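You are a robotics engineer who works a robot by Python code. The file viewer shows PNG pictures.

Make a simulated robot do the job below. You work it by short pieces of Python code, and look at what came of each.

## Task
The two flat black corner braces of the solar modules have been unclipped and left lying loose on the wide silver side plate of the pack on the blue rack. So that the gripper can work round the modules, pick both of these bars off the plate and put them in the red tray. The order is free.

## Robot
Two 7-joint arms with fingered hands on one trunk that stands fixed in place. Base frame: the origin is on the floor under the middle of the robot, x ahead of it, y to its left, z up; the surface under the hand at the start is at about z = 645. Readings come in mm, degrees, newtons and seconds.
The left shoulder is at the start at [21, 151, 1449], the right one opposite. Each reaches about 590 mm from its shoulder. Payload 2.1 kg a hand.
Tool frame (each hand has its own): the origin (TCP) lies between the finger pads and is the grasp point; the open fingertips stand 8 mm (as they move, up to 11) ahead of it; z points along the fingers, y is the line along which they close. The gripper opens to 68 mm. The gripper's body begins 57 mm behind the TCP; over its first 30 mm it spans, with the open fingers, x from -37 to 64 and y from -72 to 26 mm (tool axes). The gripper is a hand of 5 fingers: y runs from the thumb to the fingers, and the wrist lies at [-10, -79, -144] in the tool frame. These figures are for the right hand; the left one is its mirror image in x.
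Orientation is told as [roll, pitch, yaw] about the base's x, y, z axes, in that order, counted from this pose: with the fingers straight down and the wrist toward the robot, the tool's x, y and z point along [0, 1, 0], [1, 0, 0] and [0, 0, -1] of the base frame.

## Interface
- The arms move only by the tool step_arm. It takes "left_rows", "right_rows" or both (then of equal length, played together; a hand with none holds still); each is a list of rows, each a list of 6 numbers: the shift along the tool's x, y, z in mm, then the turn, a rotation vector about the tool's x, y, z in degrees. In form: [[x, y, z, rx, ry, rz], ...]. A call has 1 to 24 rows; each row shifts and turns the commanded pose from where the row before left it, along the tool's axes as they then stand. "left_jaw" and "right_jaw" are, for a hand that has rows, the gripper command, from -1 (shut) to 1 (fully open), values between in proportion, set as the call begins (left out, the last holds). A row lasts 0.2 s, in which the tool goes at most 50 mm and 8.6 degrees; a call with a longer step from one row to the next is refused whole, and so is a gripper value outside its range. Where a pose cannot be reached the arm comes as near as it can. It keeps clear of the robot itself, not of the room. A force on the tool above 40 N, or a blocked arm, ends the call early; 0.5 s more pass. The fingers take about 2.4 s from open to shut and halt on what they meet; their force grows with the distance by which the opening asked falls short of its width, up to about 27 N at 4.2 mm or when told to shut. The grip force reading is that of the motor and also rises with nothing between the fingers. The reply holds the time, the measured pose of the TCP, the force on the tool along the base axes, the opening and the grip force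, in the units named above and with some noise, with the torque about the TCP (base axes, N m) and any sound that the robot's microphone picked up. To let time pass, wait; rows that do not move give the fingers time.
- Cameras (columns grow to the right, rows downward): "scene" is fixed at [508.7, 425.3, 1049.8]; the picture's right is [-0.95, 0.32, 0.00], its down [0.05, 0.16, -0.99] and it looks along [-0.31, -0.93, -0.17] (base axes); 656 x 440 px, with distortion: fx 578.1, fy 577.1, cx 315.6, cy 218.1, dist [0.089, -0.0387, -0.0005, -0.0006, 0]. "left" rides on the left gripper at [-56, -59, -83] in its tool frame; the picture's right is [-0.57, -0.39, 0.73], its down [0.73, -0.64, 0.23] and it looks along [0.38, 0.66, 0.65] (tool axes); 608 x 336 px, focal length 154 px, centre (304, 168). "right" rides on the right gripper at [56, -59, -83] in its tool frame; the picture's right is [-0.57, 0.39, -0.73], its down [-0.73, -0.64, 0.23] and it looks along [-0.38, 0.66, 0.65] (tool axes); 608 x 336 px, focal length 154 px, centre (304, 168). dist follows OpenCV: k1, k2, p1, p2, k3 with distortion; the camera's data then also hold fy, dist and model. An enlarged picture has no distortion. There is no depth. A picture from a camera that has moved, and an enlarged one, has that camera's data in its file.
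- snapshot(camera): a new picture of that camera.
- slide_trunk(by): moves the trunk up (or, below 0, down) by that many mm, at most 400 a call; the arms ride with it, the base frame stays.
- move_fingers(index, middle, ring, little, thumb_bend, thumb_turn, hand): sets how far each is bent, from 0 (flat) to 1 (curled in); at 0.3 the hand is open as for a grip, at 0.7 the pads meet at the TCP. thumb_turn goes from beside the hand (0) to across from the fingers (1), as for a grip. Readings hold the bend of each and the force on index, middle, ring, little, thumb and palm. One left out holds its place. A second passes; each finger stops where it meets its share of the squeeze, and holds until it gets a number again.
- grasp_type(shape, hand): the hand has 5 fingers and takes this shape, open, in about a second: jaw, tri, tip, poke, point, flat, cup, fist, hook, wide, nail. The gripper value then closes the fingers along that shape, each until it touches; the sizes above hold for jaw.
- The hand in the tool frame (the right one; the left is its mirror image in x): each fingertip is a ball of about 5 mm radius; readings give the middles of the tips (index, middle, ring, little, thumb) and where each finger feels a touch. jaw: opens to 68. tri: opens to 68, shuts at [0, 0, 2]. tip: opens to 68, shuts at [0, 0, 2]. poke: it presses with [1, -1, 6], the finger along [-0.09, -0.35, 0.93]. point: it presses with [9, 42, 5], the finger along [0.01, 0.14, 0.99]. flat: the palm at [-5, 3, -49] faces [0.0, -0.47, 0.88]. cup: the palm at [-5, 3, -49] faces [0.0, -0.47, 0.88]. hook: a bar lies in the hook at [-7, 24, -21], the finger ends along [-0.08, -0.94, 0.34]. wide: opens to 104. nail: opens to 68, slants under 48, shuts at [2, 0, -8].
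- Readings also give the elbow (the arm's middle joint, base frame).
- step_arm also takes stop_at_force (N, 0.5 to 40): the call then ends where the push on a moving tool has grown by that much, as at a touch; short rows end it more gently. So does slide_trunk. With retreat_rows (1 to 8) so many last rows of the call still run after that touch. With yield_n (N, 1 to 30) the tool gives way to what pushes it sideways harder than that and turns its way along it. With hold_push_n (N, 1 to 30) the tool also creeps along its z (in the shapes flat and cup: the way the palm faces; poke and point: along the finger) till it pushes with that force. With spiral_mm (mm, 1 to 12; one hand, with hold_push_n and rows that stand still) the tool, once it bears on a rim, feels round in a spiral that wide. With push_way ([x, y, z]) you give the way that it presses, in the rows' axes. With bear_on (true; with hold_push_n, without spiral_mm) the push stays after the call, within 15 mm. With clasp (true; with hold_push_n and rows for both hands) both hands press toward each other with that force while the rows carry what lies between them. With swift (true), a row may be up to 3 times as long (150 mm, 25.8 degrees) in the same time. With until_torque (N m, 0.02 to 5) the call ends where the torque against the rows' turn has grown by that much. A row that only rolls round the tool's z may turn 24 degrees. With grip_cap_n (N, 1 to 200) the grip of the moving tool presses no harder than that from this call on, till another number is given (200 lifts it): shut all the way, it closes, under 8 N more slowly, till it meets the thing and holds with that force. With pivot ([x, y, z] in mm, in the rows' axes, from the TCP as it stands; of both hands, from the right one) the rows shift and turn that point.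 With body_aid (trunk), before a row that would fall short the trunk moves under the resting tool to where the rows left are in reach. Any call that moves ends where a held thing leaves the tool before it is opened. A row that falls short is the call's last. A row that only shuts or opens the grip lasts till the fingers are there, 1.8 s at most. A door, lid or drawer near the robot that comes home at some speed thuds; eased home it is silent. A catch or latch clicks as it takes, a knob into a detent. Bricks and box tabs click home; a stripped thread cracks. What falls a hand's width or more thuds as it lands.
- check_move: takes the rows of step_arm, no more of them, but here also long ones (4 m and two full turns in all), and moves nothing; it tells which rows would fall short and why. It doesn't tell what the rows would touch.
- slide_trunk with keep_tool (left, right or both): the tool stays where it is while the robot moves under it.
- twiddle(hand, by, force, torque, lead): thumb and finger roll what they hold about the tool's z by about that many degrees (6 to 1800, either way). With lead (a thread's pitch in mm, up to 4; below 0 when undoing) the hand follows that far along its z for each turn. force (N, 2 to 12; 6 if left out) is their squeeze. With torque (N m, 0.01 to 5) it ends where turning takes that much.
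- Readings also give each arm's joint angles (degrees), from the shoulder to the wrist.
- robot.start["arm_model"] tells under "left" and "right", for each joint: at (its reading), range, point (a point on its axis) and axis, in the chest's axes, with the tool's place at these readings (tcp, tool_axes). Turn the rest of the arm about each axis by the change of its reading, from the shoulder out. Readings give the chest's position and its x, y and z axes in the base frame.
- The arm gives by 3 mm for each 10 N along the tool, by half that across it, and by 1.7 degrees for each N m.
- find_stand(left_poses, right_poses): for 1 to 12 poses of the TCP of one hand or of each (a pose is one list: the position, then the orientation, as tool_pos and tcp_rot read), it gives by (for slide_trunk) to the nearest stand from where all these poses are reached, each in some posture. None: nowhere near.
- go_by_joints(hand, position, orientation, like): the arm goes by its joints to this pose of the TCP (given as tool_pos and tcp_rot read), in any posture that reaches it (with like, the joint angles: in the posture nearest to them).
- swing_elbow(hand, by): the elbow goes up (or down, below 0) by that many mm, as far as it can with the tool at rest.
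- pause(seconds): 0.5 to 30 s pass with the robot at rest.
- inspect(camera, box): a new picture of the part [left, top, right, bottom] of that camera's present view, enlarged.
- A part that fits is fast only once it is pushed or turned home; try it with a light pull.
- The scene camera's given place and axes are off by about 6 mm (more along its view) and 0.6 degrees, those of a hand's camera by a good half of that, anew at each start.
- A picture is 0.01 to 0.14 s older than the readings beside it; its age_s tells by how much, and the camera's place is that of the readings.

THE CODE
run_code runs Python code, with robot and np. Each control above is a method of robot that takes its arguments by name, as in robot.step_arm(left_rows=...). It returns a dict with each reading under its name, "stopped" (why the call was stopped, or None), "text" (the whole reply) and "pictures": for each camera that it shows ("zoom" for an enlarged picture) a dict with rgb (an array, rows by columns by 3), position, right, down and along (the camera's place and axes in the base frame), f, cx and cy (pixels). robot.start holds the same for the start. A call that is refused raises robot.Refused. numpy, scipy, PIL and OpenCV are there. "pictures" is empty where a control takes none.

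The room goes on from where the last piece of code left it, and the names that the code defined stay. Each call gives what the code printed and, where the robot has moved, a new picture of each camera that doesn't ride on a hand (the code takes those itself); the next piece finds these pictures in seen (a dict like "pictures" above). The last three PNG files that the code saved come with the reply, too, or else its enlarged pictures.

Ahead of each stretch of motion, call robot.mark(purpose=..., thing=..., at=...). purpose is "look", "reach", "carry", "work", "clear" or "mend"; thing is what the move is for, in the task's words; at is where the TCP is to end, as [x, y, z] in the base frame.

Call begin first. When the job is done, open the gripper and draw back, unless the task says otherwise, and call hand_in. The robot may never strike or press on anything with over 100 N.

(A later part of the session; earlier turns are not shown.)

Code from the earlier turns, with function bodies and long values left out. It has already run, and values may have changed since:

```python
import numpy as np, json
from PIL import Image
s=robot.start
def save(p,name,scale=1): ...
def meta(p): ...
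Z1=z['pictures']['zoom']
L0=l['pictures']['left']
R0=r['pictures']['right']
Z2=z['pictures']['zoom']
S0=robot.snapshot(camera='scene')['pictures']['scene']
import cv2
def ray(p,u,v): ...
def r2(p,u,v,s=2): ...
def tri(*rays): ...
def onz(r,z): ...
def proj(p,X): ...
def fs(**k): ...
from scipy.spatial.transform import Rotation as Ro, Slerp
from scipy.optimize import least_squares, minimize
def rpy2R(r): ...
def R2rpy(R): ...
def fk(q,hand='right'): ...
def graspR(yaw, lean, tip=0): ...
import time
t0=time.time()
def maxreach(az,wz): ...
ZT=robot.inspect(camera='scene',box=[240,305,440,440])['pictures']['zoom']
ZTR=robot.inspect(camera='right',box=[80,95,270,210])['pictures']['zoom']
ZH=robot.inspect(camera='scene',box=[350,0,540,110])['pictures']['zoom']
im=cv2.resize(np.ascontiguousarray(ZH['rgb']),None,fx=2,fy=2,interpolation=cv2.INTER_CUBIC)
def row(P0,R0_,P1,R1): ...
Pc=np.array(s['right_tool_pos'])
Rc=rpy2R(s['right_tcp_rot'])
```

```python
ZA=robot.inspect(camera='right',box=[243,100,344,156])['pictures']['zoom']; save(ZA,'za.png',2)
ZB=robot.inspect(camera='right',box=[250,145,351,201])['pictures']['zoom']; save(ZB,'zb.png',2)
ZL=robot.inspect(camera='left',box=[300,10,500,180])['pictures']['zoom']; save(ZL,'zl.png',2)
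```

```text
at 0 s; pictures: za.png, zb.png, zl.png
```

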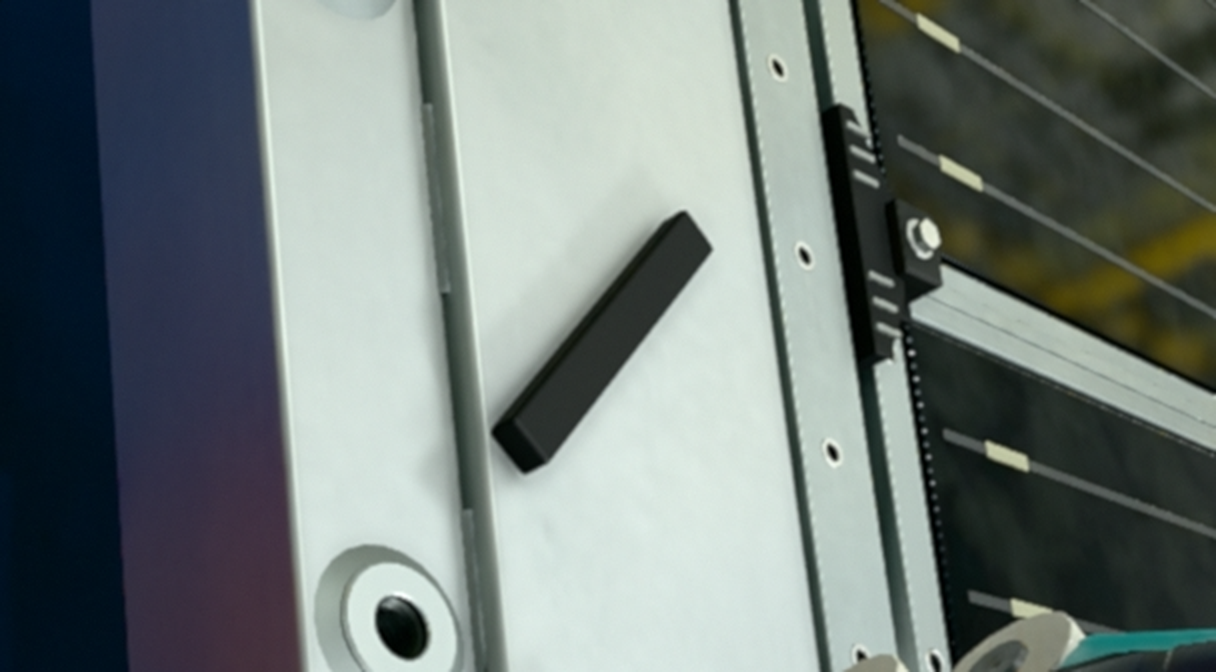

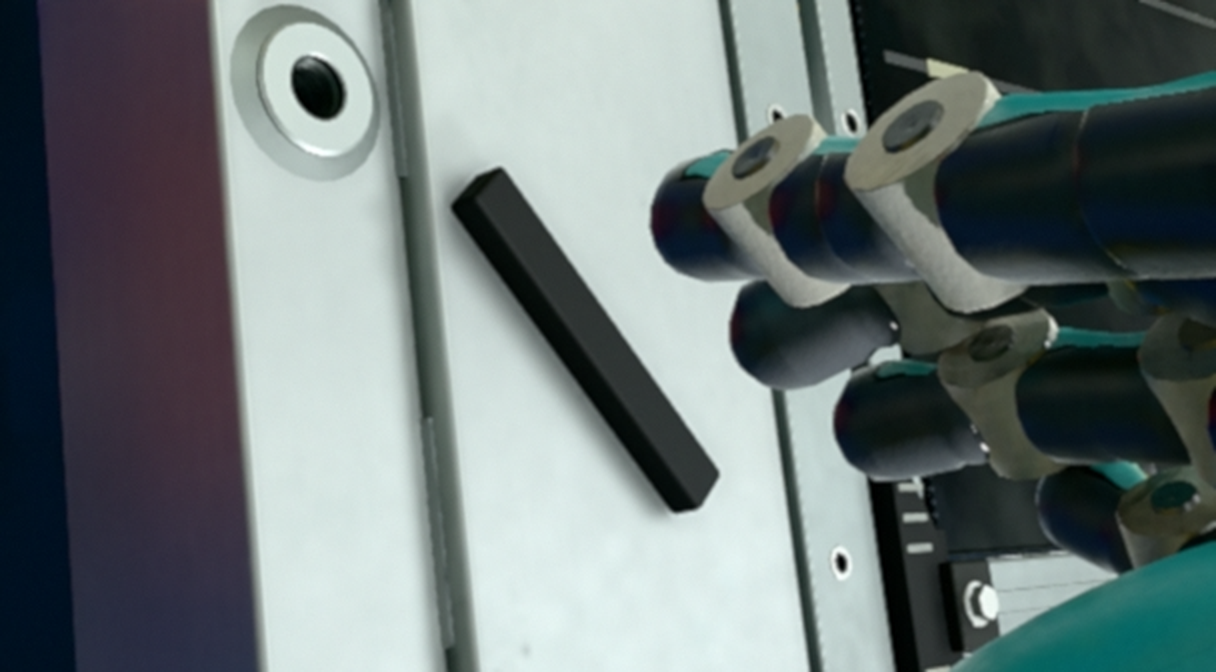

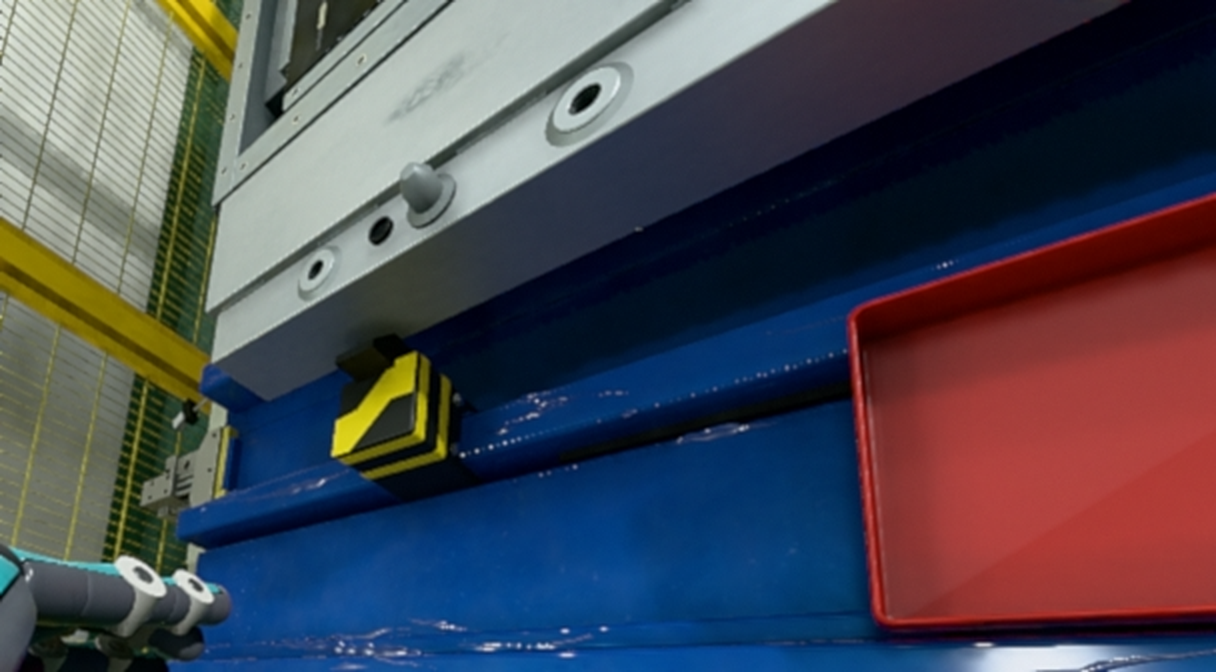

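```python
def corr(p,c):
    q=dict(p); A=np.array([p['right'],p['down'],p['along']]).T
    U,_,V=np.linalg.svd(A); A=U@V
    q['position']=np.array(p['position'])+A@c[:3]
    B=A@Ro.from_rotvec(np.radians(c[3:])).as_matrix()
    q['right'],q['down'],q['along']=B.T
    return q
def tipw(r,h,i): return np.array(r[h+'_tool_pos'])+rpy2R(r[h+'_tcp_rot'])@np.array(r[h+'_fingertips'][i])
free={'ring1':[('s',Z1,(1066.5,432.5)),('r',ZA,(402,627)),('r',ZB,(318,88))],
'ring0':[('s',Z2,(380,803)),('l',ZL,(585,98)),('r',R0,(541,187))],
'bolt':[('s',Z2,(783,105)),('r',ZB,(987,602))],
'h1':[('s',Z2,(922,227)),('r',ZB,(841,563))],
'h2':[('s',Z2,(411,353)),('r',ZB,(777,117))],
'h3':[('s',Z2,(99,430)),('r',ZA,(833,452))],
'c1':[('s',ZT,(105,415)),('r',ZTR,(872,174)),('l',ZL,(853,313))],
'c2':[('s',ZT,(558,99)),('r',ZTR,(877,573))],
'c3':[('s',ZT,(1236,302)),('r',ZTR,(358,600))],
'c4':[('s',ZT,(918,714)),('r',ZTR,(407,87)),('l',ZL,(880,624))]}
ctrl=[('s',ZH,(473,534),tipw(s,'right',4),5),('s',ZH,(1139,640),tipw(s,'left',4),8),('s',ZH,(165,522),tipw(s,'right',0),5),('s',ZH,(757,490),tipw(s,'left',3),8),
('r',ZB,(708,220),tipw(s,'right',0),10),('r',ZB,(785,332),tipw(s,'right',1),10),('r',ZB,(885,425),tipw(s,'right',2),10),('r',R0,(530,510),tipw(s,'right',4),4)]
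bars=[('r',ZA,0,(1,1,1),(685,210)),('r',ZA,0,(1,-1,1),(713,248)),('r',ZA,0,(-1,-1,1),(547,462)),('r',ZA,0,(-1,1,1),(513,420)),('r',ZA,0,(-1,1,0),(491,432)),('r',ZA,0,(-1,-1,0),(525,474)),
('s',Z2,0,(1,1,1),(84,507)),('s',Z2,0,(-1,1,1),(901,447)),('s',Z2,0,(-1,-1,1),(886,428)),('s',Z2,0,(1,-1,1),(80,490)),('s',Z2,0,(1,1,0),(86,579)),('s',Z2,0,(-1,1,0),(903,512)),
('r',ZB,1,(-1,1,1),(501,166)),('r',ZB,1,(-1,-1,1),(473,197)),('r',ZB,1,(1,1,1),(720,475)),('r',ZB,1,(1,-1,1),(697,508)),('r',ZB,1,(-1,-1,0),(451,207)),('r',ZB,1,(1,-1,0),(675,514)),
('s',Z2,1,(-1,1,1),(1115,347)),('s',Z2,1,(-1,-1,1),(1209,345)),('s',Z2,1,(1,1,1),(1074,238)),('s',Z2,1,(1,-1,1),(1155,235)),('s',Z2,1,(-1,1,0),(1118,409)),('s',Z2,1,(-1,-1,0),(1210,406))]
def corner(g,b,c):
    x,y,a=g[b*3:b*3+3]; L,W,H,z0=g[6:10]; a=np.radians(a)
    return np.array([x+c[0]*L/2*np.cos(a)-c[1]*W/2*np.sin(a),y+c[0]*L/2*np.sin(a)+c[1]*W/2*np.cos(a),z0+c[2]*H])
def BA():
    names=list(free)
    def res(x):
        C={'s':x[0:6],'r':x[6:12],'l':x[12:18]}; g=x[18:28]; F=x[28:].reshape(-1,3)
        out=[x[0:3]/[4,4,7],x[3:6]/.4,x[6:9]/2.5,x[9:12]/.25,x[12:15]/2.5,x[15:18]/.25]
        for n,X in zip(names,F):
            for c,p,u in free[n]: out.append((proj(corr(p,C[c]),X)*2+.5-u)/(5 if n[0]=='c' else 1.5))
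        for c,p,u,X,sg in ctrl: out.append((proj(corr(p,C[c]),X)*2+.5-u)/sg)
        for e in bars:
            c,p,b,k,u=e[:5]; out.append((proj(corr(p,C[c]),corner(g,b,k))*2+.5-u)/(e[5] if len(e)>5 else 2.5))
        Fd=dict(zip(names,F))
        out.append(np.array([Fd['ring1'][2]-Fd['ring0'][2],Fd['h1'][2]-Fd['h2'][2],Fd['h1'][2]-Fd['h3'][2]])/.5)
        return np.concatenate(out)
    x0=np.r_[np.zeros(18),492,-420,3,373,-541,-94,120,15,11,850,np.concatenate([tri(*[r2(p,*u) for c,p,u in free[n]])[0] for n in names])]
    o=least_squares(res,x0); sd=np.sqrt(np.diag(np.linalg.inv(o.jac.T@o.jac)))
    print('rms',np.sqrt(np.mean(o.fun**2)),np.abs(o.fun).max()); print(o.x[:18].reshape(3,6).round(2)); print(o.x[18:28].round(1),sd[18:28].round(1))
    return {'s':o.x[0:6],'r':o.x[6:12],'l':o.x[12:18]},o.x[18:28],dict(zip(names,o.x[28:].reshape(-1,3).round(1)))
np.set_printoptions(suppress=True,linewidth=150)
C,G,F=BA(); print(F)
Sc=corr(S0,C['s']);Rc0=corr(R0,C['r']);Lc=corr(L0,C['l'])
print('floor c2',tri(r2(corr(ZT,C['s']),556,255),r2(corr(ZTR,C['r']),848,572)), 'c4',tri(r2(corr(ZL,C['l']),893,618),r2(corr(ZTR,C['r']),435,137)),'c1',tri(r2(corr(ZL,C['l']),868,347),r2(corr(ZTR,C['r']),848,207)))
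for z in (645,670,690,710):
    print(z,'rail edge',[ (lambda X:(X[:2],round(X[0]-X[1])))(onz(r,z)) for r in (r2(Rc0,215,130),r2(Rc0,140,600),r2(Lc,900,395),r2(Sc,1050,545),r2(Sc,880,840))])
Pl=np.array(s['left_tool_pos']); Rl=rpy2R(s['left_tcp_rot'])
for d in (170,250,320):
    print(d,robot.check_move(right_rows=[row(Pc,Rc,Pc+[0,0,d],Rc)])['text'].split('\n')[0],'|',robot.check_move(left_rows=[row(Pl,Rl,Pl+[0,0,d],Rl)])['text'].split('\n')[0])
```

```text
rms 1.4500649439944189 4.579649863805935
[[ 5.05  3.95  2.27  0.15 -0.19 -0.01]
 [ 1.04 -3.17 -3.39 -1.02  0.45 -0.44]
 [ 0.2  -0.92  0.59 -0.03  0.01 -0.11]]
[ 491.2 -428.7    2.4  371.6 -550.6  -93.5  123.7   15.9   10.6  849.1] [2.1 1.6 0.3 1.5 1.8 0.2 0.7 0.3 0.3 1.7]
{'ring1': array([ 363.2, -443.5,  843. ]), 'ring0': array([ 510.7, -294.9,  843.1]), 'bolt': array([ 423.5, -723.9,  872.1]), 'h1': array([ 399.5, -674. ,  852.4]), 'h2': array([ 503.7, -566.5,  852.7]), 'h3': array([ 555.7, -514.4,  852.6]), 'c1': array([ 351.9, -278.7,  728.5]), 'c2': array([ 201.2, -433.5,  725.6]), 'c3': array([  79.2, -307.5,  705.7]), 'c4': array([ 229.9, -156.6,  705.7])}
floor c2 (array([ 202.8, -429.2,  686.4]), [1.3, 1.3]) c4 (array([ 233.5, -166.5,  669.8]), [0.1, 0.1]) c1 (array([ 350. , -282.1,  687.4]), [1.2, 1.2])
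645 rail edge [(array([278.7, -17.2]), 296), (array([ -99.2, -385.9]), 287), (array([214.1, -88.6]), 303), (array([-507. , -840.2]), 333), (array([ 111.2, -221.9]), 333)]
670 rail edge [(array([268.3, -31.2]), 300), (array([ -92.9, -383.7]), 291), (array([210.9, -88.3]), 299), (array([-443.9, -761.2]), 317), (array([ 135.7, -181.5]), 317)]
690 rail edge [(array([260. , -42.5]), 302), (array([ -87.8, -382. ]), 294), (array([208.4, -88. ]), 296), (array([-393.5, -698. ]), 304), (array([ 155.3, -149.2]), 304)]
710 rail edge [(array([251.8, -53.7]), 306), (array([ -82.8, -380.2]), 297), (array([205.9, -87.7]), 294), (array([-343. , -634.8]), 292), (array([ 174.9, -116.9]), 292)]
170 every row is in reach | every row is in reach
250 every row is in reach | every row is in reach
320 every row is in reach | every row is in reach
at 0 s; pictures: scene
```

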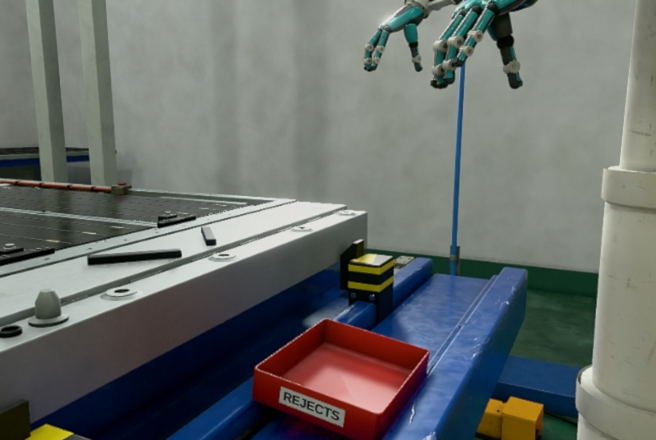

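```python
def corner(g,b,c):
    x,y,a=g[b*3:b*3+3]; L,W,H=(g[6:9] if b==0 else g[10:13]); z0=g[9]; a=np.radians(a)
    return np.array([x+c[0]*L/2*np.cos(a)-c[1]*W/2*np.sin(a),y+c[0]*L/2*np.sin(a)+c[1]*W/2*np.cos(a),z0+c[2]*H])
def BA():
    names=list(free)
    def res(x):
        C={'s':x[0:6],'r':x[6:12],'l':x[12:18]}; g=x[18:31]; F=x[31:].reshape(-1,3)
        out=[x[0:3]/[4,4,7],x[3:6]/.4,x[6:9]/2.5,x[9:12]/.25,x[12:15]/2.5,x[15:18]/.25]
        for n,X in zip(names,F):
            for c,p,u in free[n]: out.append((proj(corr(p,C[c]),X)*2+.5-u)/(5 if n[0]=='c' else 1.5))
        for c,p,u,X,sg in ctrl: out.append((proj(corr(p,C[c]),X)*2+.5-u)/sg)
        for e in bars:
            c,p,b,k,u=e[:5]; out.append((proj(corr(p,C[c]),corner(g,b,k))*2+.5-u)/(e[5] if len(e)>5 else 2.5))
        Fd=dict(zip(names,F))
        out.append(np.array([Fd['ring1'][2]-Fd['ring0'][2],Fd['h1'][2]-Fd['h2'][2],Fd['h1'][2]-Fd['h3'][2]])/.5)
        return np.concatenate(out)
    x0=np.r_[np.zeros(18),492,-420,3,373,-541,-94,120,15,11,850,112,15,11,np.concatenate([tri(*[r2(p,*u) for c,p,u in free[n]])[0] for n in names])]
    o=least_squares(res,x0); sd=np.sqrt(np.diag(np.linalg.inv(o.jac.T@o.jac)))
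    print('rms',np.sqrt(np.mean(o.fun**2)),np.abs(o.fun).max()); print(o.x[:18].reshape(3,6).round(2)); print(o.x[18:31].round(1),sd[18:31].round(1))
    return {'s':o.x[0:6],'r':o.x[6:12],'l':o.x[12:18]},o.x[18:31],dict(zip(names,o.x[31:].reshape(-1,3).round(1)))
C,G,F=BA(); print(F)
print('floor c2',tri(r2(corr(ZT,C['s']),556,255),r2(corr(ZTR,C['r']),848,572)), 'c4',tri(r2(corr(ZL,C['l']),893,618),r2(corr(ZTR,C['r']),435,137)),'c1',tri(r2(corr(ZL,C['l']),868,347),r2(corr(ZTR,C['r']),848,207)))
```

```text
rms 0.5509887105250435 1.443299940027464
[[ 0.09  3.73 -5.14  0.01  0.11 -0.07]
 [ 2.05 -0.66  2.19 -0.3  -0.   -0.26]
 [-1.3   0.06  2.15 -0.15 -0.16 -0.12]]
[ 493.5 -424.7    2.7  373.1 -544.8  -93.8  125.9   15.1   10.8  847.5  114.4   16.1   10.8] [2.1 1.7 0.3 1.5 1.8 0.2 0.7 0.6 0.3 1.7 0.9 0.3 0.3]
{'ring1': array([ 365.3, -439.9,  841.6]), 'ring0': array([ 513.9, -291.8,  841.7]), 'bolt': array([ 424.6, -715. ,  870.6]), 'h1': array([ 400.8, -666.3,  851. ]), 'h2': array([ 505.3, -560.6,  851.2]), 'h3': array([ 557.7, -508.9,  851.2]), 'c1': array([ 354.3, -275.1,  726.7]), 'c2': array([ 202.9, -429.2,  724. ]), 'c3': array([  80.8, -304.7,  703.2]), 'c4': array([ 231.8, -153. ,  703.4])}
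floor c2 (array([ 205.3, -424.7,  685. ]), [0.1, 0.1]) c4 (array([ 235.4, -162.9,  669.7]), [0.1, 0.1]) c1 (array([ 351.5, -277.9,  688.1]), [1.4, 1.4])
at 0 s; pictures: none, as the robot has not moved
```

```python
SH=np.array([57,-151,955.])
def wd(P,R): return np.linalg.norm(np.array(P)+R@np.array([-10,-79,-144])-SH)
for nm,c,a,yaw,sg in (('A',G[0:2],G[2],G[2]-90,1),('B',G[3:5],G[5],G[5]+90,-1)):
    u=np.array([np.cos(np.radians(a)),np.sin(np.radians(a))])
    for off in (0,10,20):
        print(nm,off,[(lean,[round(wd(list(c-off*u)+[858],graspR(yaw,sg*lean,t))) for t in (0,-6,-12)]) for lean in (15,20,25,30)])
force=[373,-541,858]+list(R2rpy(graspR(-4,-30,-10)))
TC=np.array([217.5,-290.5]); e1=np.array([1,1])/2**.5; e2=np.array([1,-1])/2**.5
for nm,sg,yaws in (('B',-1,(-45,-25,-4,20,45)),('A',1,(-135,-110,-87,-65,-45))):
    for (a,b) in ((0,0),(-40,0),(40,0),(0,30),(0,-30)):
        P=list(TC+a*e1+b*e2)+[688+b*.127]
        print(nm,a,b,[(y,round(wd(P,graspR(y,sg*22,-6))),fs(right_poses=[force,P+list(R2rpy(graspR(y,sg*22,-6)))]).get('by')) for y in yaws])
```

```text
A 0 [(15, [435, 429, 425]), (20, [425, 420, 416]), (25, [415, 410, 407]), (30, [405, 401, 399])]
A 10 [(15, [427, 421, 416]), (20, [416, 411, 407]), (25, [406, 401, 398]), (30, [397, 392, 390])]
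A 20 [(15, [418, 412, 407]), (20, [408, 402, 398]), (25, [398, 393, 389]), (30, [388, 384, 381])]
B 0 [(15, [435, 428, 421]), (20, [425, 418, 413]), (25, [416, 409, 404]), (30, [406, 400, 396])]
B 10 [(15, [427, 420, 413]), (20, [418, 410, 404]), (25, [408, 401, 396]), (30, [399, 392, 388])]
B 20 [(15, [420, 412, 405]), (20, [410, 402, 396]), (25, [401, 393, 388]), (30, [392, 385, 380])]
B 0 0 [(-45, 190, -500.0), (-25, 178, None), (-4, 180, None), (20, 200, -500.0), (45, 233, -500.0)]
B -40 0 [(-45, 183, None), (-25, 178, None), (-4, 188, -500.0), (20, 214, -500.0), (45, 250, -500.0)]
B 40 0 [(-45, 206, -500.0), (-25, 187, -500.0), (-4, 181, None), (20, 194, -500.0), (45, 223, -500.0)]
B 0 30 [(-45, 208, -500.0), (-25, 195, -500.0), (-4, 198, -500.0), (20, 219, -500.0), (45, 254, -500.0)]
B 0 -30 [(-45, 176, None), (-25, 164, None), (-4, 166, None), (20, 184, None), (45, 215, -500.0)]
A 0 0 [(-135, 237, -500.0), (-110, 202, -500.0), (-87, 181, None), (-65, 179, None), (-45, 193, -500.0)]
A -40 0 [(-135, 222, -500.0), (-110, 191, -500.0), (-87, 178, None), (-65, 185, -500.0), (-45, 206, -500.0)]
A 40 0 [(-135, 258, -500.0), (-110, 220, -500.0), (-87, 192, -500.0), (-65, 181, None), (-45, 188, -500.0)]
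A 0 30 [(-135, 255, -500.0), (-110, 218, -500.0), (-87, 197, -500.0), (-65, 195, -500.0), (-45, 210, -500.0)]
A 0 -30 [(-135, 221, -500.0), (-110, 189, -500.0), (-87, 169, None), (-65, 167, None), (-45, 179, None)]
at 0 s; pictures: scene
```

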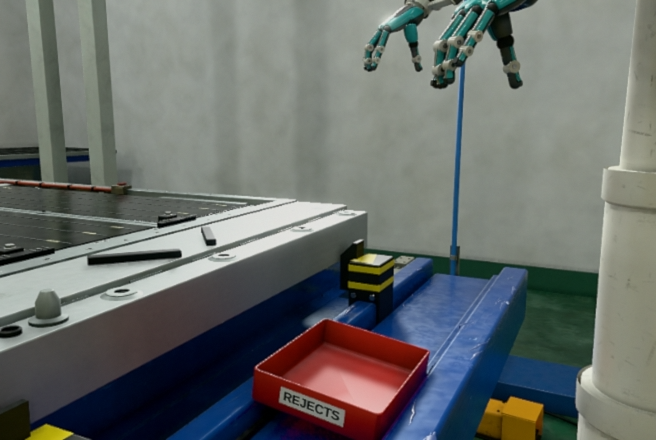

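```python
def show(r,keys=('stopped','time','right_tool_pos','right_tcp_rot','right_force','right_gripper_width','right_grasp_force','right_bend','right_finger forces','right_fingertips','right_joint angles','right_elbow','chest position')):
    global last
    last=r
    for k in keys: print(k,r.get(k))
robot.mark(purpose='reach',thing='flat black corner brace (first)',at=[103,-397,966])
r=robot.slide_trunk(by=-160,keep_tool='left'); print(r['stopped'],r['left_tool_pos'],r['right_tool_pos'],r['chest position'])
if r['stopped'] is None:
    r=robot.slide_trunk(by=-330,keep_tool='right')
print(r['text']); last=r
```

```text
None [206.2, -23.7, 1080.6] [104.2, -397.4, 1090.7] [3.5, -2.8, 1411.9]
time: 6.5
left_tool_pos: [206.3, -25.4, 749.6]
left_tcp_rot: [0.1, 0.2, -0.1]
left_force: [0.4, 0.0, -0.2]
left_ft_torque: [0.01, -0.01, 0.01]
left_gripper_width: 67.7
left_grasp_force: 0.0
left_shape: jaw
left_bend: [0.3, 0.3, 0.3, 0.3, 0.3, 0.97]
left_finger forces: [0.0, 0.1, 0.0, 0.0, 0.0, 0.1]
left_fingertips: [[-4.1, 38.2, 2.7], [7.4, 38.9, 2.9], [18.7, 39.0, -0.1], [27.5, 37.5, -13.1], [0.5, -39.1, 1.3]]
left_joint angles: [4.1, 11.2, -65.5, 117.2, -30.2, -89.9, 62.0]
left_elbow: [49.2, 170.0, 861.8]
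right_tool_pos: [103.2, -398.0, 1090.8]
right_tcp_rot: [0.2, 0.0, 0.1]
right_force: [-0.5, -0.5, 0.5]
right_ft_torque: [-0.02, -0.02, 0.03]
right_gripper_width: 67.7
right_grasp_force: 0.2
right_shape: jaw
right_bend: [0.3, 0.3, 0.3, 0.3, 0.3, 0.97]
right_finger forces: [0.0, 0.0, 0.0, 0.0, 0.0, 0.1]
right_fingertips: [[4.0, 38.6, 2.3], [-6.5, 39.0, 2.5], [-18.2, 39.7, -0.1], [-27.8, 37.3, -11.4], [1.1, -39.2, 1.3]]
right_joint angles: [-60.8, 58.6, 131.1, 104.3, 105.4, -116.5, -11.0]
right_elbow: [-55.7, -345.9, 1058.8]
trunk travel left (down, up): [-322.0, 582.0]
chest position: [22.7, -2.9, 1083.1]
chest axes: [[0.9952, 0.0002, -0.0979], [0.0, 1.0, 0.0021], [0.0979, -0.0021, 0.9952]]
at 7 s; pictures: scene
```

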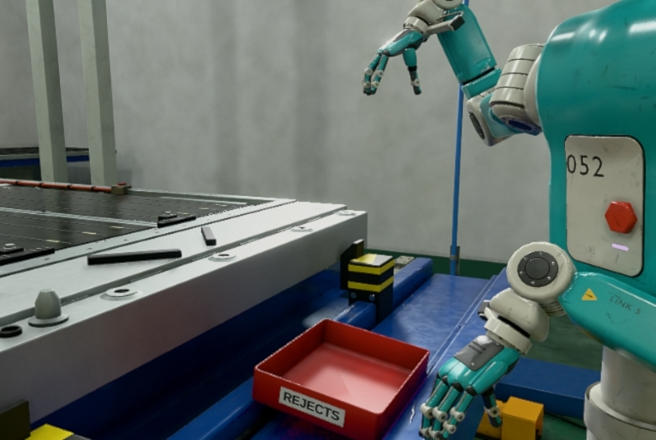

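```python
from scipy.interpolate import PchipInterpolator, CubicSpline
def pose(r,h='right'): return np.array(r[h+'_tool_pos'],float),rpy2R(r[h+'_tcp_rot'])
def bez(ps,t):
    ps=[np.array(p,float) for p in ps]
    while len(ps)>1: ps=[a*(1-t)+b*t for a,b in zip(ps,ps[1:])]
    return ps[0]
def ease(n): 
    t=np.arange(1,n+1)/n; return 0.35*t+0.65*(3*t*t-2*t**3)
def path(ps,Ra,Rb,n,r0=0.,r1=1.):
    sl=Slerp([0,1],Ro.from_matrix([Ra,Rb]))
    return [(bez(ps,t),sl(float(np.clip((t-r0)/(r1-r0),0,1))).as_matrix()) for t in ease(n)]
def rows(P,R,poses):
    out=[]
    for p,r_ in poses: out.append(row(P,R,p,r_)); P,R=p,r_
    return out
def stat(rw): a=np.array(rw); return len(a),np.linalg.norm(a[:,:3],axis=1).max().round(1),np.linalg.norm(a[:,3:],axis=1).max().round(1)
def axis(b): a=np.radians(G[3*b+2]); return np.array([np.cos(a),np.sin(a),0])
uB=axis(1); RB=graspR(G[5]+90,-22,-7)
gB=np.array([G[3],G[4],858])-10*uB
preB=gB-25*uB+[0,0,55]
robot.mark(purpose='reach',thing='flat black corner brace (first)',at=list(map(float,preB)))
r=robot.grasp_type(shape='tri',hand='right'); show(r)
P,R=pose(r); Pl,Rl=pose(r,'left')
rr=rows(P,R,path([P,preB+[0,0,125]],R,RB,10)); lr=rows(Pl,Rl,path([Pl,Pl+[0,115,0]],Rl,Rl,10))
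print(preB,stat(rr),robot.check_move(right_rows=rr,left_rows=lr)['text'])
```

```text
stopped None
time 7.4
right_tool_pos [103.2, -398.0, 1090.5]
right_tcp_rot [0.2, 0.1, 0.1]
right_force [-0.7, 0.8, -0.2]
right_gripper_width 64.3
right_grasp_force 0.0
right_bend [0.31, 0.3, 0.92, 0.92, 0.33, 0.97]
right_finger forces [0.0, 0.0, 0.0, 0.0, 0.0, 0.0]
right_fingertips [[6.1, 38.0, 2.1], [-6.0, 39.2, 3.3], [-17.0, -4.6, -33.4], [-23.8, -7.3, -35.5], [1.1, -39.2, 1.3]]
right_joint angles [-60.7, 58.5, 130.9, 104.3, 105.4, -116.4, -11.0]
right_elbow [-53.8, -345.4, 1056.6]
chest position [22.7, -2.9, 1083.2]
[ 375.48422819 -509.84018739  913.        ] (10, np.float64(39.2), np.float64(3.1)) every row is in reach
left fingertips at the last pose, as now bent (base frame): [[244.0, 87.0, 748.0], [245.0, 98.0, 747.0], [245.0, 109.0, 750.0], [243.0, 119.0, 762.0], [167.0, 91.0, 749.0]]
right fingertips at the last pose, as now bent (base frame): [[413.0, -505.0, 1039.0], [414.0, -516.0, 1043.0], [366.0, -512.0, 1075.0], [364.0, -517.0, 1081.0], [336.0, -508.0, 1034.0]]
at 7 s; pictures: scene
```

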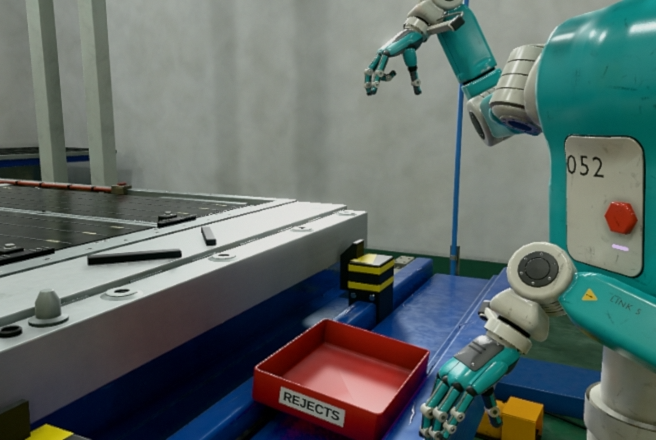

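```python
r=robot.step_arm(right_rows=rr,left_rows=lr,right_jaw=-0.05); show(r); print(r['left_tool_pos'],r['text'].split('\n')[0])
ok=r['stopped'] is None and r['left_tool_pos'][1]>75 and abs(r['right_tool_pos'][2]-preB[2]-125)<10
if ok:
    r=robot.slide_trunk(by=-125); print(r['text']); last=r
    H1=robot.snapshot(camera='right')['pictures']['right']; save(H1,'h.png',2); rH1=r
```

```text
stopped None
time 10.6
right_tool_pos [373.8, -508.9, 1038.5]
right_tcp_rot [-22.2, -6.5, -1.2]
right_force [0.0, 0.2, -0.3]
right_gripper_width 32.1
right_grasp_force 0.1
right_bend [0.52, 0.52, 0.95, 0.97, 0.5, 1.0]
right_finger forces [0.1, 0.0, 0.0, 0.0, 0.0, 0.0]
right_fingertips [[5.2, 19.3, 1.2], [-5.7, 20.2, 2.0], [-15.1, -5.0, -35.6], [-24.4, -5.9, -41.5], [0.0, -21.3, 1.6]]
right_joint angles [-48.9, 104.7, 66.7, 52.5, 89.4, -55.9, -29.6]
right_elbow [111.3, -355.0, 1118.2]
chest position [24.7, -1.1, 1083.0]
[205.5, 91.3, 750.0] time: 10.6
time: 12.6
left_tool_pos: [205.6, 90.9, 626.3]
left_tcp_rot: [0.1, 0.2, -0.1]
left_force: [-0.2, -0.4, 0.3]
left_ft_torque: [0.0, 0.02, 0.02]
left_gripper_width: 67.7
left_grasp_force: 0.1
left_shape: jaw
left_bend: [0.3, 0.3, 0.3, 0.3, 0.3, 0.97]
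left_finger forces: [0.1, 0.1, 0.1, 0.0, 0.0, 0.1]
left_fingertips: [[-4.1, 38.2, 2.7], [7.4, 38.9, 2.9], [18.7, 39.0, -0.1], [27.5, 37.5, -13.1], [0.5, -39.1, 1.3]]
left_joint angles: [-23.1, 24.3, -31.1, 137.1, -23.1, -68.4, 42.0]
left_elbow: [-35.6, 227.4, 771.0]
right_tool_pos: [374.3, -507.9, 915.1]
right_tcp_rot: [-22.2, -6.6, -1.3]
right_force: [0.0, 1.1, 0.4]
right_ft_torque: [0.01, 0.03, -0.02]
right_gripper_width: 32.1
right_grasp_force: 0.0
right_shape: tri
right_bend: [0.52, 0.52, 0.95, 0.97, 0.5, 1.0]
right_finger forces: [0.1, 0.0, 0.1, 0.1, 0.0, 0.1]
right_fingertips: [[5.2, 19.3, 1.2], [-5.7, 20.2, 2.0], [-15.1, -5.0, -35.6], [-24.4, -5.9, -41.5], [0.0, -21.3, 1.6]]
right_joint angles: [-19.4, 102.8, 37.3, 59.8, 93.6, -53.5, -27.1]
right_elbow: [108.7, -359.7, 998.5]
trunk travel left (down, up): [-197.0, 707.0]
chest position: [41.9, -2.2, 955.7]
chest axes: [[0.9849, 0.0003, -0.1732], [0.0, 1.0, 0.0019], [0.1732, -0.0019, 0.9849]]
at 13 s; pictures: scene, h.png
```

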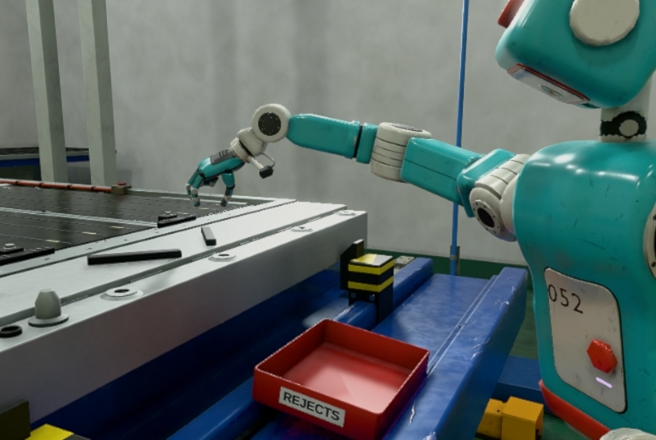

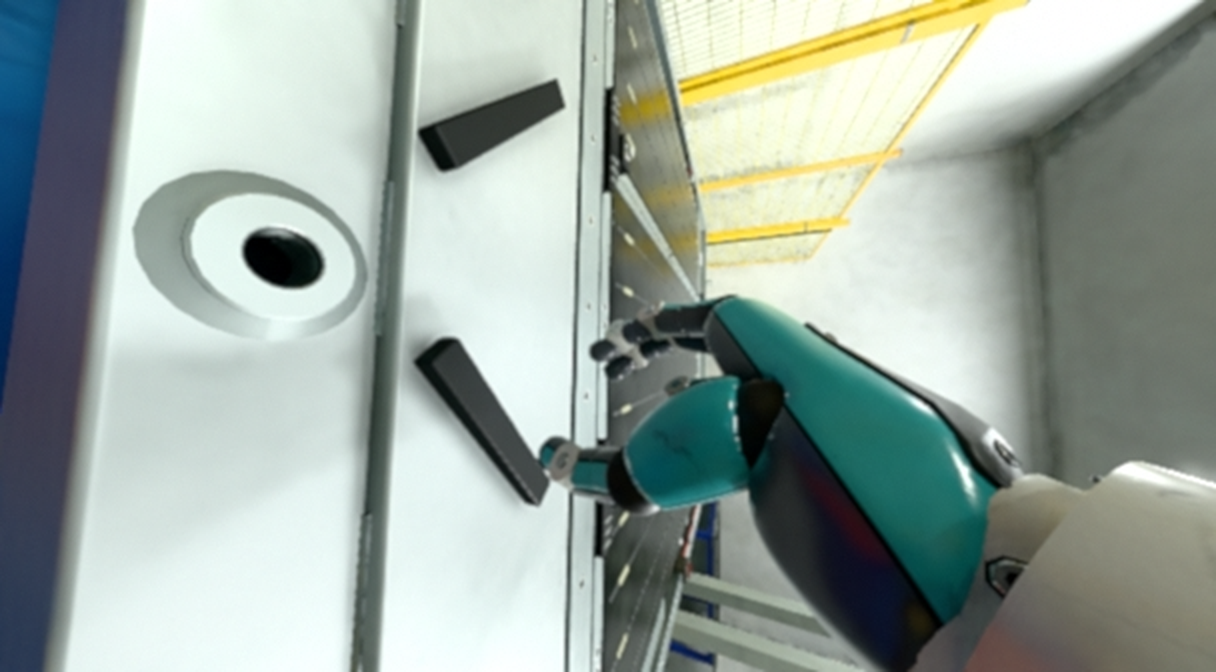

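```python
def overlay(p,c,name,r=None,sc=2,barsel=(0,1)):
    im=cv2.resize(np.ascontiguousarray(p['rgb']),None,fx=sc,fy=sc,interpolation=cv2.INTER_CUBIC); q=corr(p,c)
    for b in barsel:
        for i in (-1,1):
            for j in (-1,1):
                for k in (0,1):
                    u=(proj(q,corner(G,b,(i,j,k)))+.5)*sc-.5
                    if np.abs(u).max()<5000: cv2.circle(im,tuple(int(round(a)) for a in u),2,(255,0,0) if k else (0,160,255),-1)
    if r:
        for i in range(5):
            u=(proj(q,tipw(r,'right',i))+.5)*sc-.5; cv2.circle(im,tuple(int(round(a)) for a in u),3,(255,255,0),-1)
    Image.fromarray(im).save(name)
HB=robot.inspect(camera='right',box=[180,160,330,260])['pictures']['zoom']; overlay(HB,C['r'],'a.png',last)
HA=robot.inspect(camera='right',box=[190,30,300,92])['pictures']['zoom']; overlay(HA,C['r'],'b.png',last)
SB=robot.inspect(camera='scene',box=[150,170,270,252])['pictures']['zoom']; overlay(SB,C['s'],'c.png',last)
```

```text
at 13 s; pictures: a.png, b.png, c.png
```

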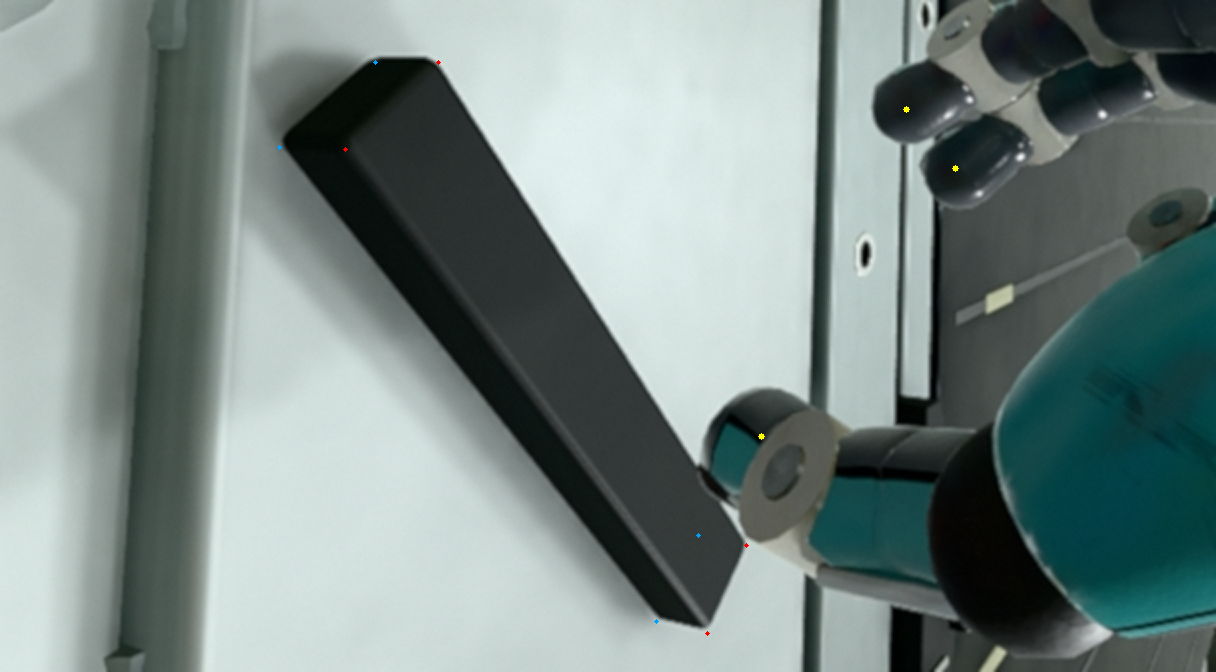

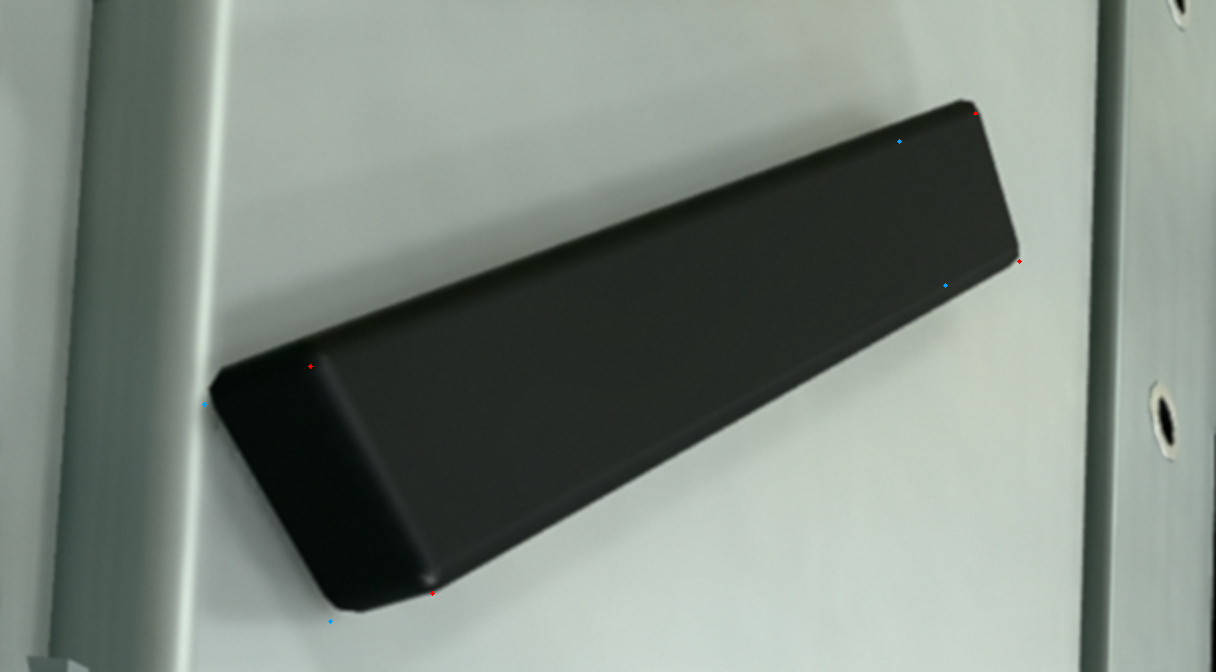

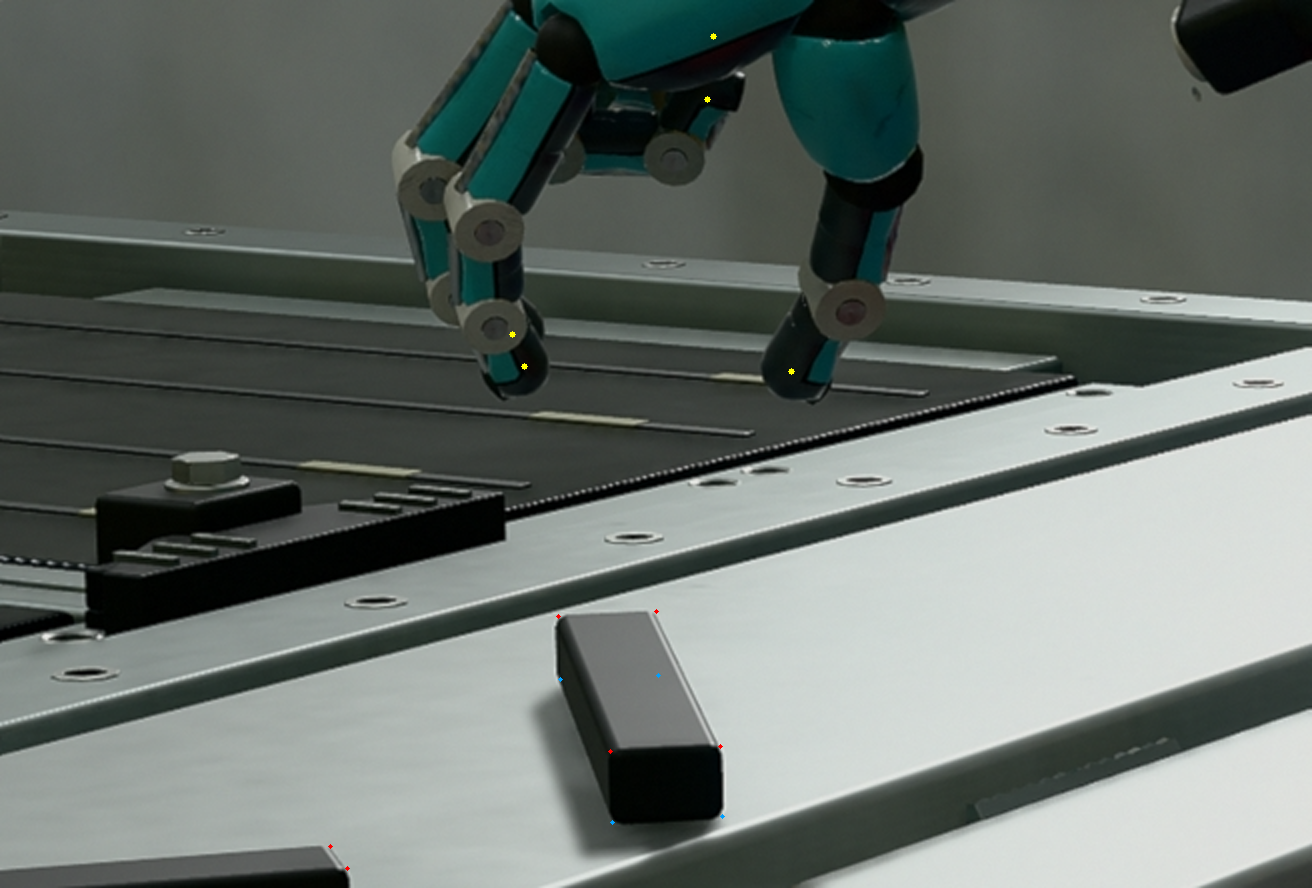

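```python
RB=graspR(G[5]+90,-20,-3)
gB=np.array([G[3]+0.6,G[4],855.0])-12*uB
P,R=pose(last)
up=gB+[0,0,13]
rr=rows(P,R,path([P,up+[0,0,22],up],R,RB,4,0,.8)); r2_=rows(up,RB,[(up+[0,0,-13*k/3],RB) for k in (1,2,3)])
ck=robot.check_move(right_rows=rr+r2_)['text']; print(stat(rr),ck)
if ck.startswith('every'):
    robot.mark(purpose='reach',thing='flat black corner brace (first)',at=list(map(float,gB)))
    r=robot.step_arm(right_rows=rr); show(r,('stopped','right_tool_pos','right_tcp_rot','right_force'))
    P,R=pose(r)
    if r['stopped'] is None and np.linalg.norm(P-up)<5:
        r=robot.step_arm(right_rows=rows(P,R,[(P+(gB-P)*k/3,RB) for k in (1,2,3)]),stop_at_force=3); show(r)
    print(gB,R2rpy(RB),[tipw(r,'right',i).round(1) for i in (0,1,4)])
    HB=robot.inspect(camera='right',box=[200,140,380,260])['pictures']['zoom']; overlay(HB,C['r'],'a.png',last)
    SB=robot.inspect(camera='scene',box=[155,190,265,264])['pictures']['zoom']; overlay(SB,C['s'],'c.png',last)
```

```text
(4, np.float64(18.1), np.float64(1.8)) every row is in reach
right fingertips at the last pose, as now bent (base frame): [[395.0, -531.0, 851.0], [395.0, -541.0, 855.0], [368.0, -536.0, 893.0], [366.0, -542.0, 900.0], [354.0, -534.0, 851.0]]
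stopped None
right_tool_pos [375.8, -534.1, 867.6]
right_tcp_rot [-20.3, -2.9, -2.9]
right_force [0.0, -1.2, -0.4]
stopped None
time 14.8
right_tool_pos [374.1, -532.4, 854.6]
right_tcp_rot [-20.0, -2.6, -2.7]
right_force [0.1, -0.1, 0.2]
right_gripper_width 32.1
right_grasp_force 0.1
right_bend [0.52, 0.52, 0.95, 0.97, 0.5, 1.0]
right_finger forces [0.0, 0.0, 0.0, 0.0, 0.5, 0.0]
right_fingertips [[5.2, 19.3, 1.2], [-5.7, 20.2, 2.0], [-15.1, -5.0, -35.6], [-24.4, -5.9, -41.5], [-1.1, -21.0, 1.8]]
right_joint angles [-42.0, 107.2, 40.0, 44.2, 114.1, -45.3, -40.2]
right_elbow [133.1, -356.3, 989.3]
chest position [41.8, -2.1, 956.0]
[ 374.54365471 -532.78853446  855.        ] [-20.02526702  -2.81892704  -2.81374105] [array([ 393.7, -528.8,  852.6]), array([ 394. , -539.4,  855.6]), array([ 353.1, -533.1,  852.3])]
at 15 s; pictures: scene, a.png, c.png
```

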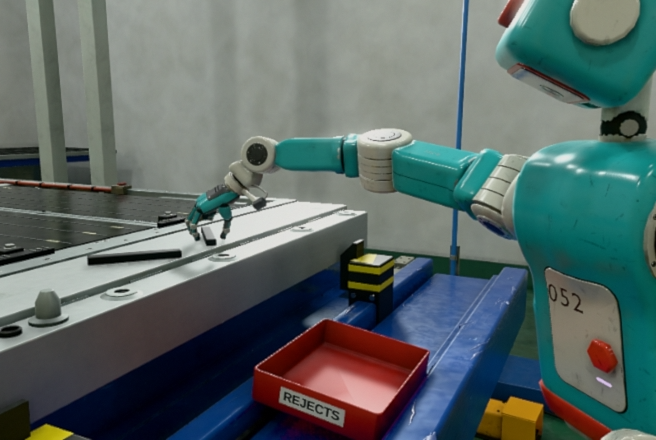

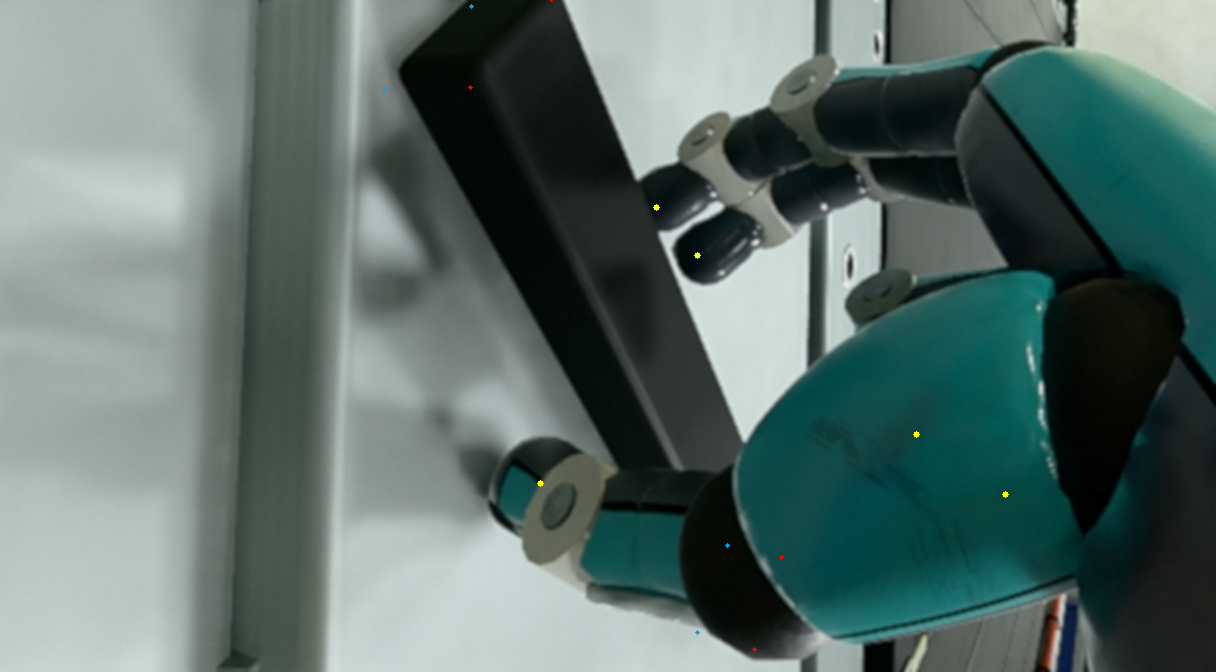

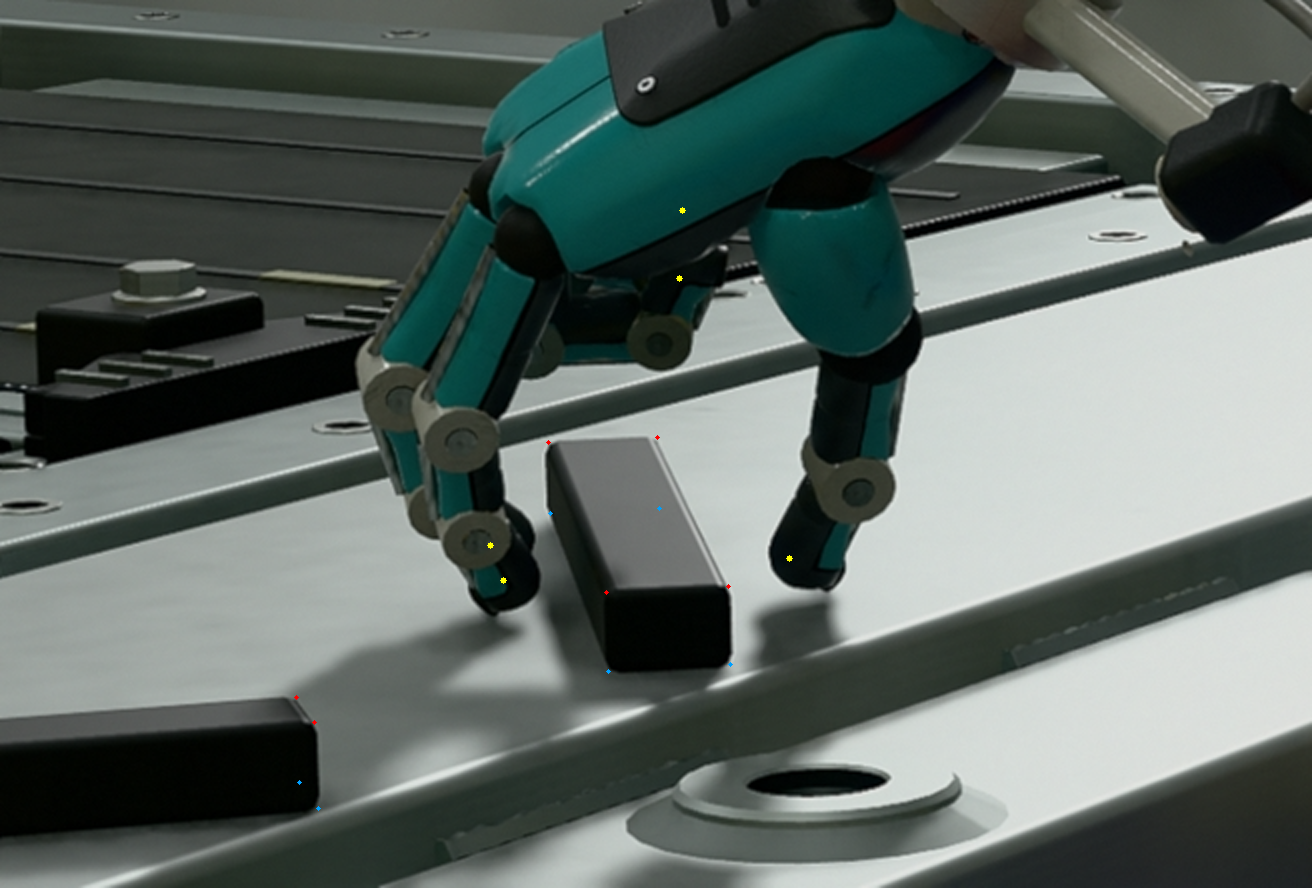

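```python
r=robot.step_arm(right_rows=[[0]*6],right_jaw=-1,grip_cap_n=14); show(r)
print([l for l in r['text'].split('\n') if not l.startswith('left')][-14:])
print([tipw(r,'right',i).round(1) for i in (0,1,4)])
HB=robot.inspect(camera='right',box=[200,130,380,260])['pictures']['zoom']; overlay(HB,C['r'],'a.png',last)
SB=robot.inspect(camera='scene',box=[155,190,265,264])['pictures']['zoom']; overlay(SB,C['s'],'c.png',last)
```

```text
stopped None
time 16.8
right_tool_pos [374.2, -532.2, 855.0]
right_tcp_rot [-20.0, -2.6, -2.7]
right_force [1.1, 0.1, 2.2]
right_gripper_width 12.7
right_grasp_force 10.0
right_bend [0.62, 0.63, 0.99, 1.0, 0.62, 1.0]
right_finger forces [6.6, 5.4, 0.0, 0.0, 10.0, 0.0]
right_fingertips [[6.0, 11.2, 1.7], [-5.8, 11.2, 3.2], [-15.6, -5.2, -39.6], [-23.4, -6.2, -44.1], [-0.3, -11.0, 1.8]]
right_joint angles [-42.0, 107.2, 40.1, 44.1, 114.1, -45.3, -40.3]
right_elbow [133.1, -356.3, 989.3]
chest position [41.8, -1.9, 956.0]
['right_ft_torque: [0.0, -0.01, 0.01]', 'right_gripper_width: 12.7', 'right_grasp_force: 10.0', 'right_shape: tri', 'right_bend: [0.62, 0.63, 0.99, 1.0, 0.62, 1.0]', 'right_finger forces: [6.6, 5.4, 0.0, 0.0, 10.0, 0.0]', 'right_fingertips: [[6.0, 11.2, 1.7], [-5.8, 11.2, 3.2], [-15.6, -5.2, -39.6], [-23.4, -6.2, -44.1], [-0.3, -11.0, 1.8]]', 'right_touch: [[5.9, 9.7, 4.3], [-6.6, 9.2, 1.9], -, -, [0.1, -8.1, 1.8]]', 'right_joint angles: [-42.0, 107.2, 40.1, 44.1, 114.1, -45.3, -40.3]', 'right_elbow: [133.1, -356.3, 989.3]', "right joints allow a turn about the tool's z of: [0.0, 0.0]", 'trunk travel left (down, up): [-197.0, 707.0]', 'chest position: [41.8, -1.9, 956.0]', 'chest axes: [[0.9849, 0.0002, -0.173], [0.0, 1.0, 0.0015], [0.173, -0.0015, 0.9849]]']
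[array([ 385.8, -527.7,  851.9]), array([ 385.1, -539.3,  854.5]), array([ 363.3, -532.6,  852.9])]
at 17 s; pictures: scene, a.png, c.png
```

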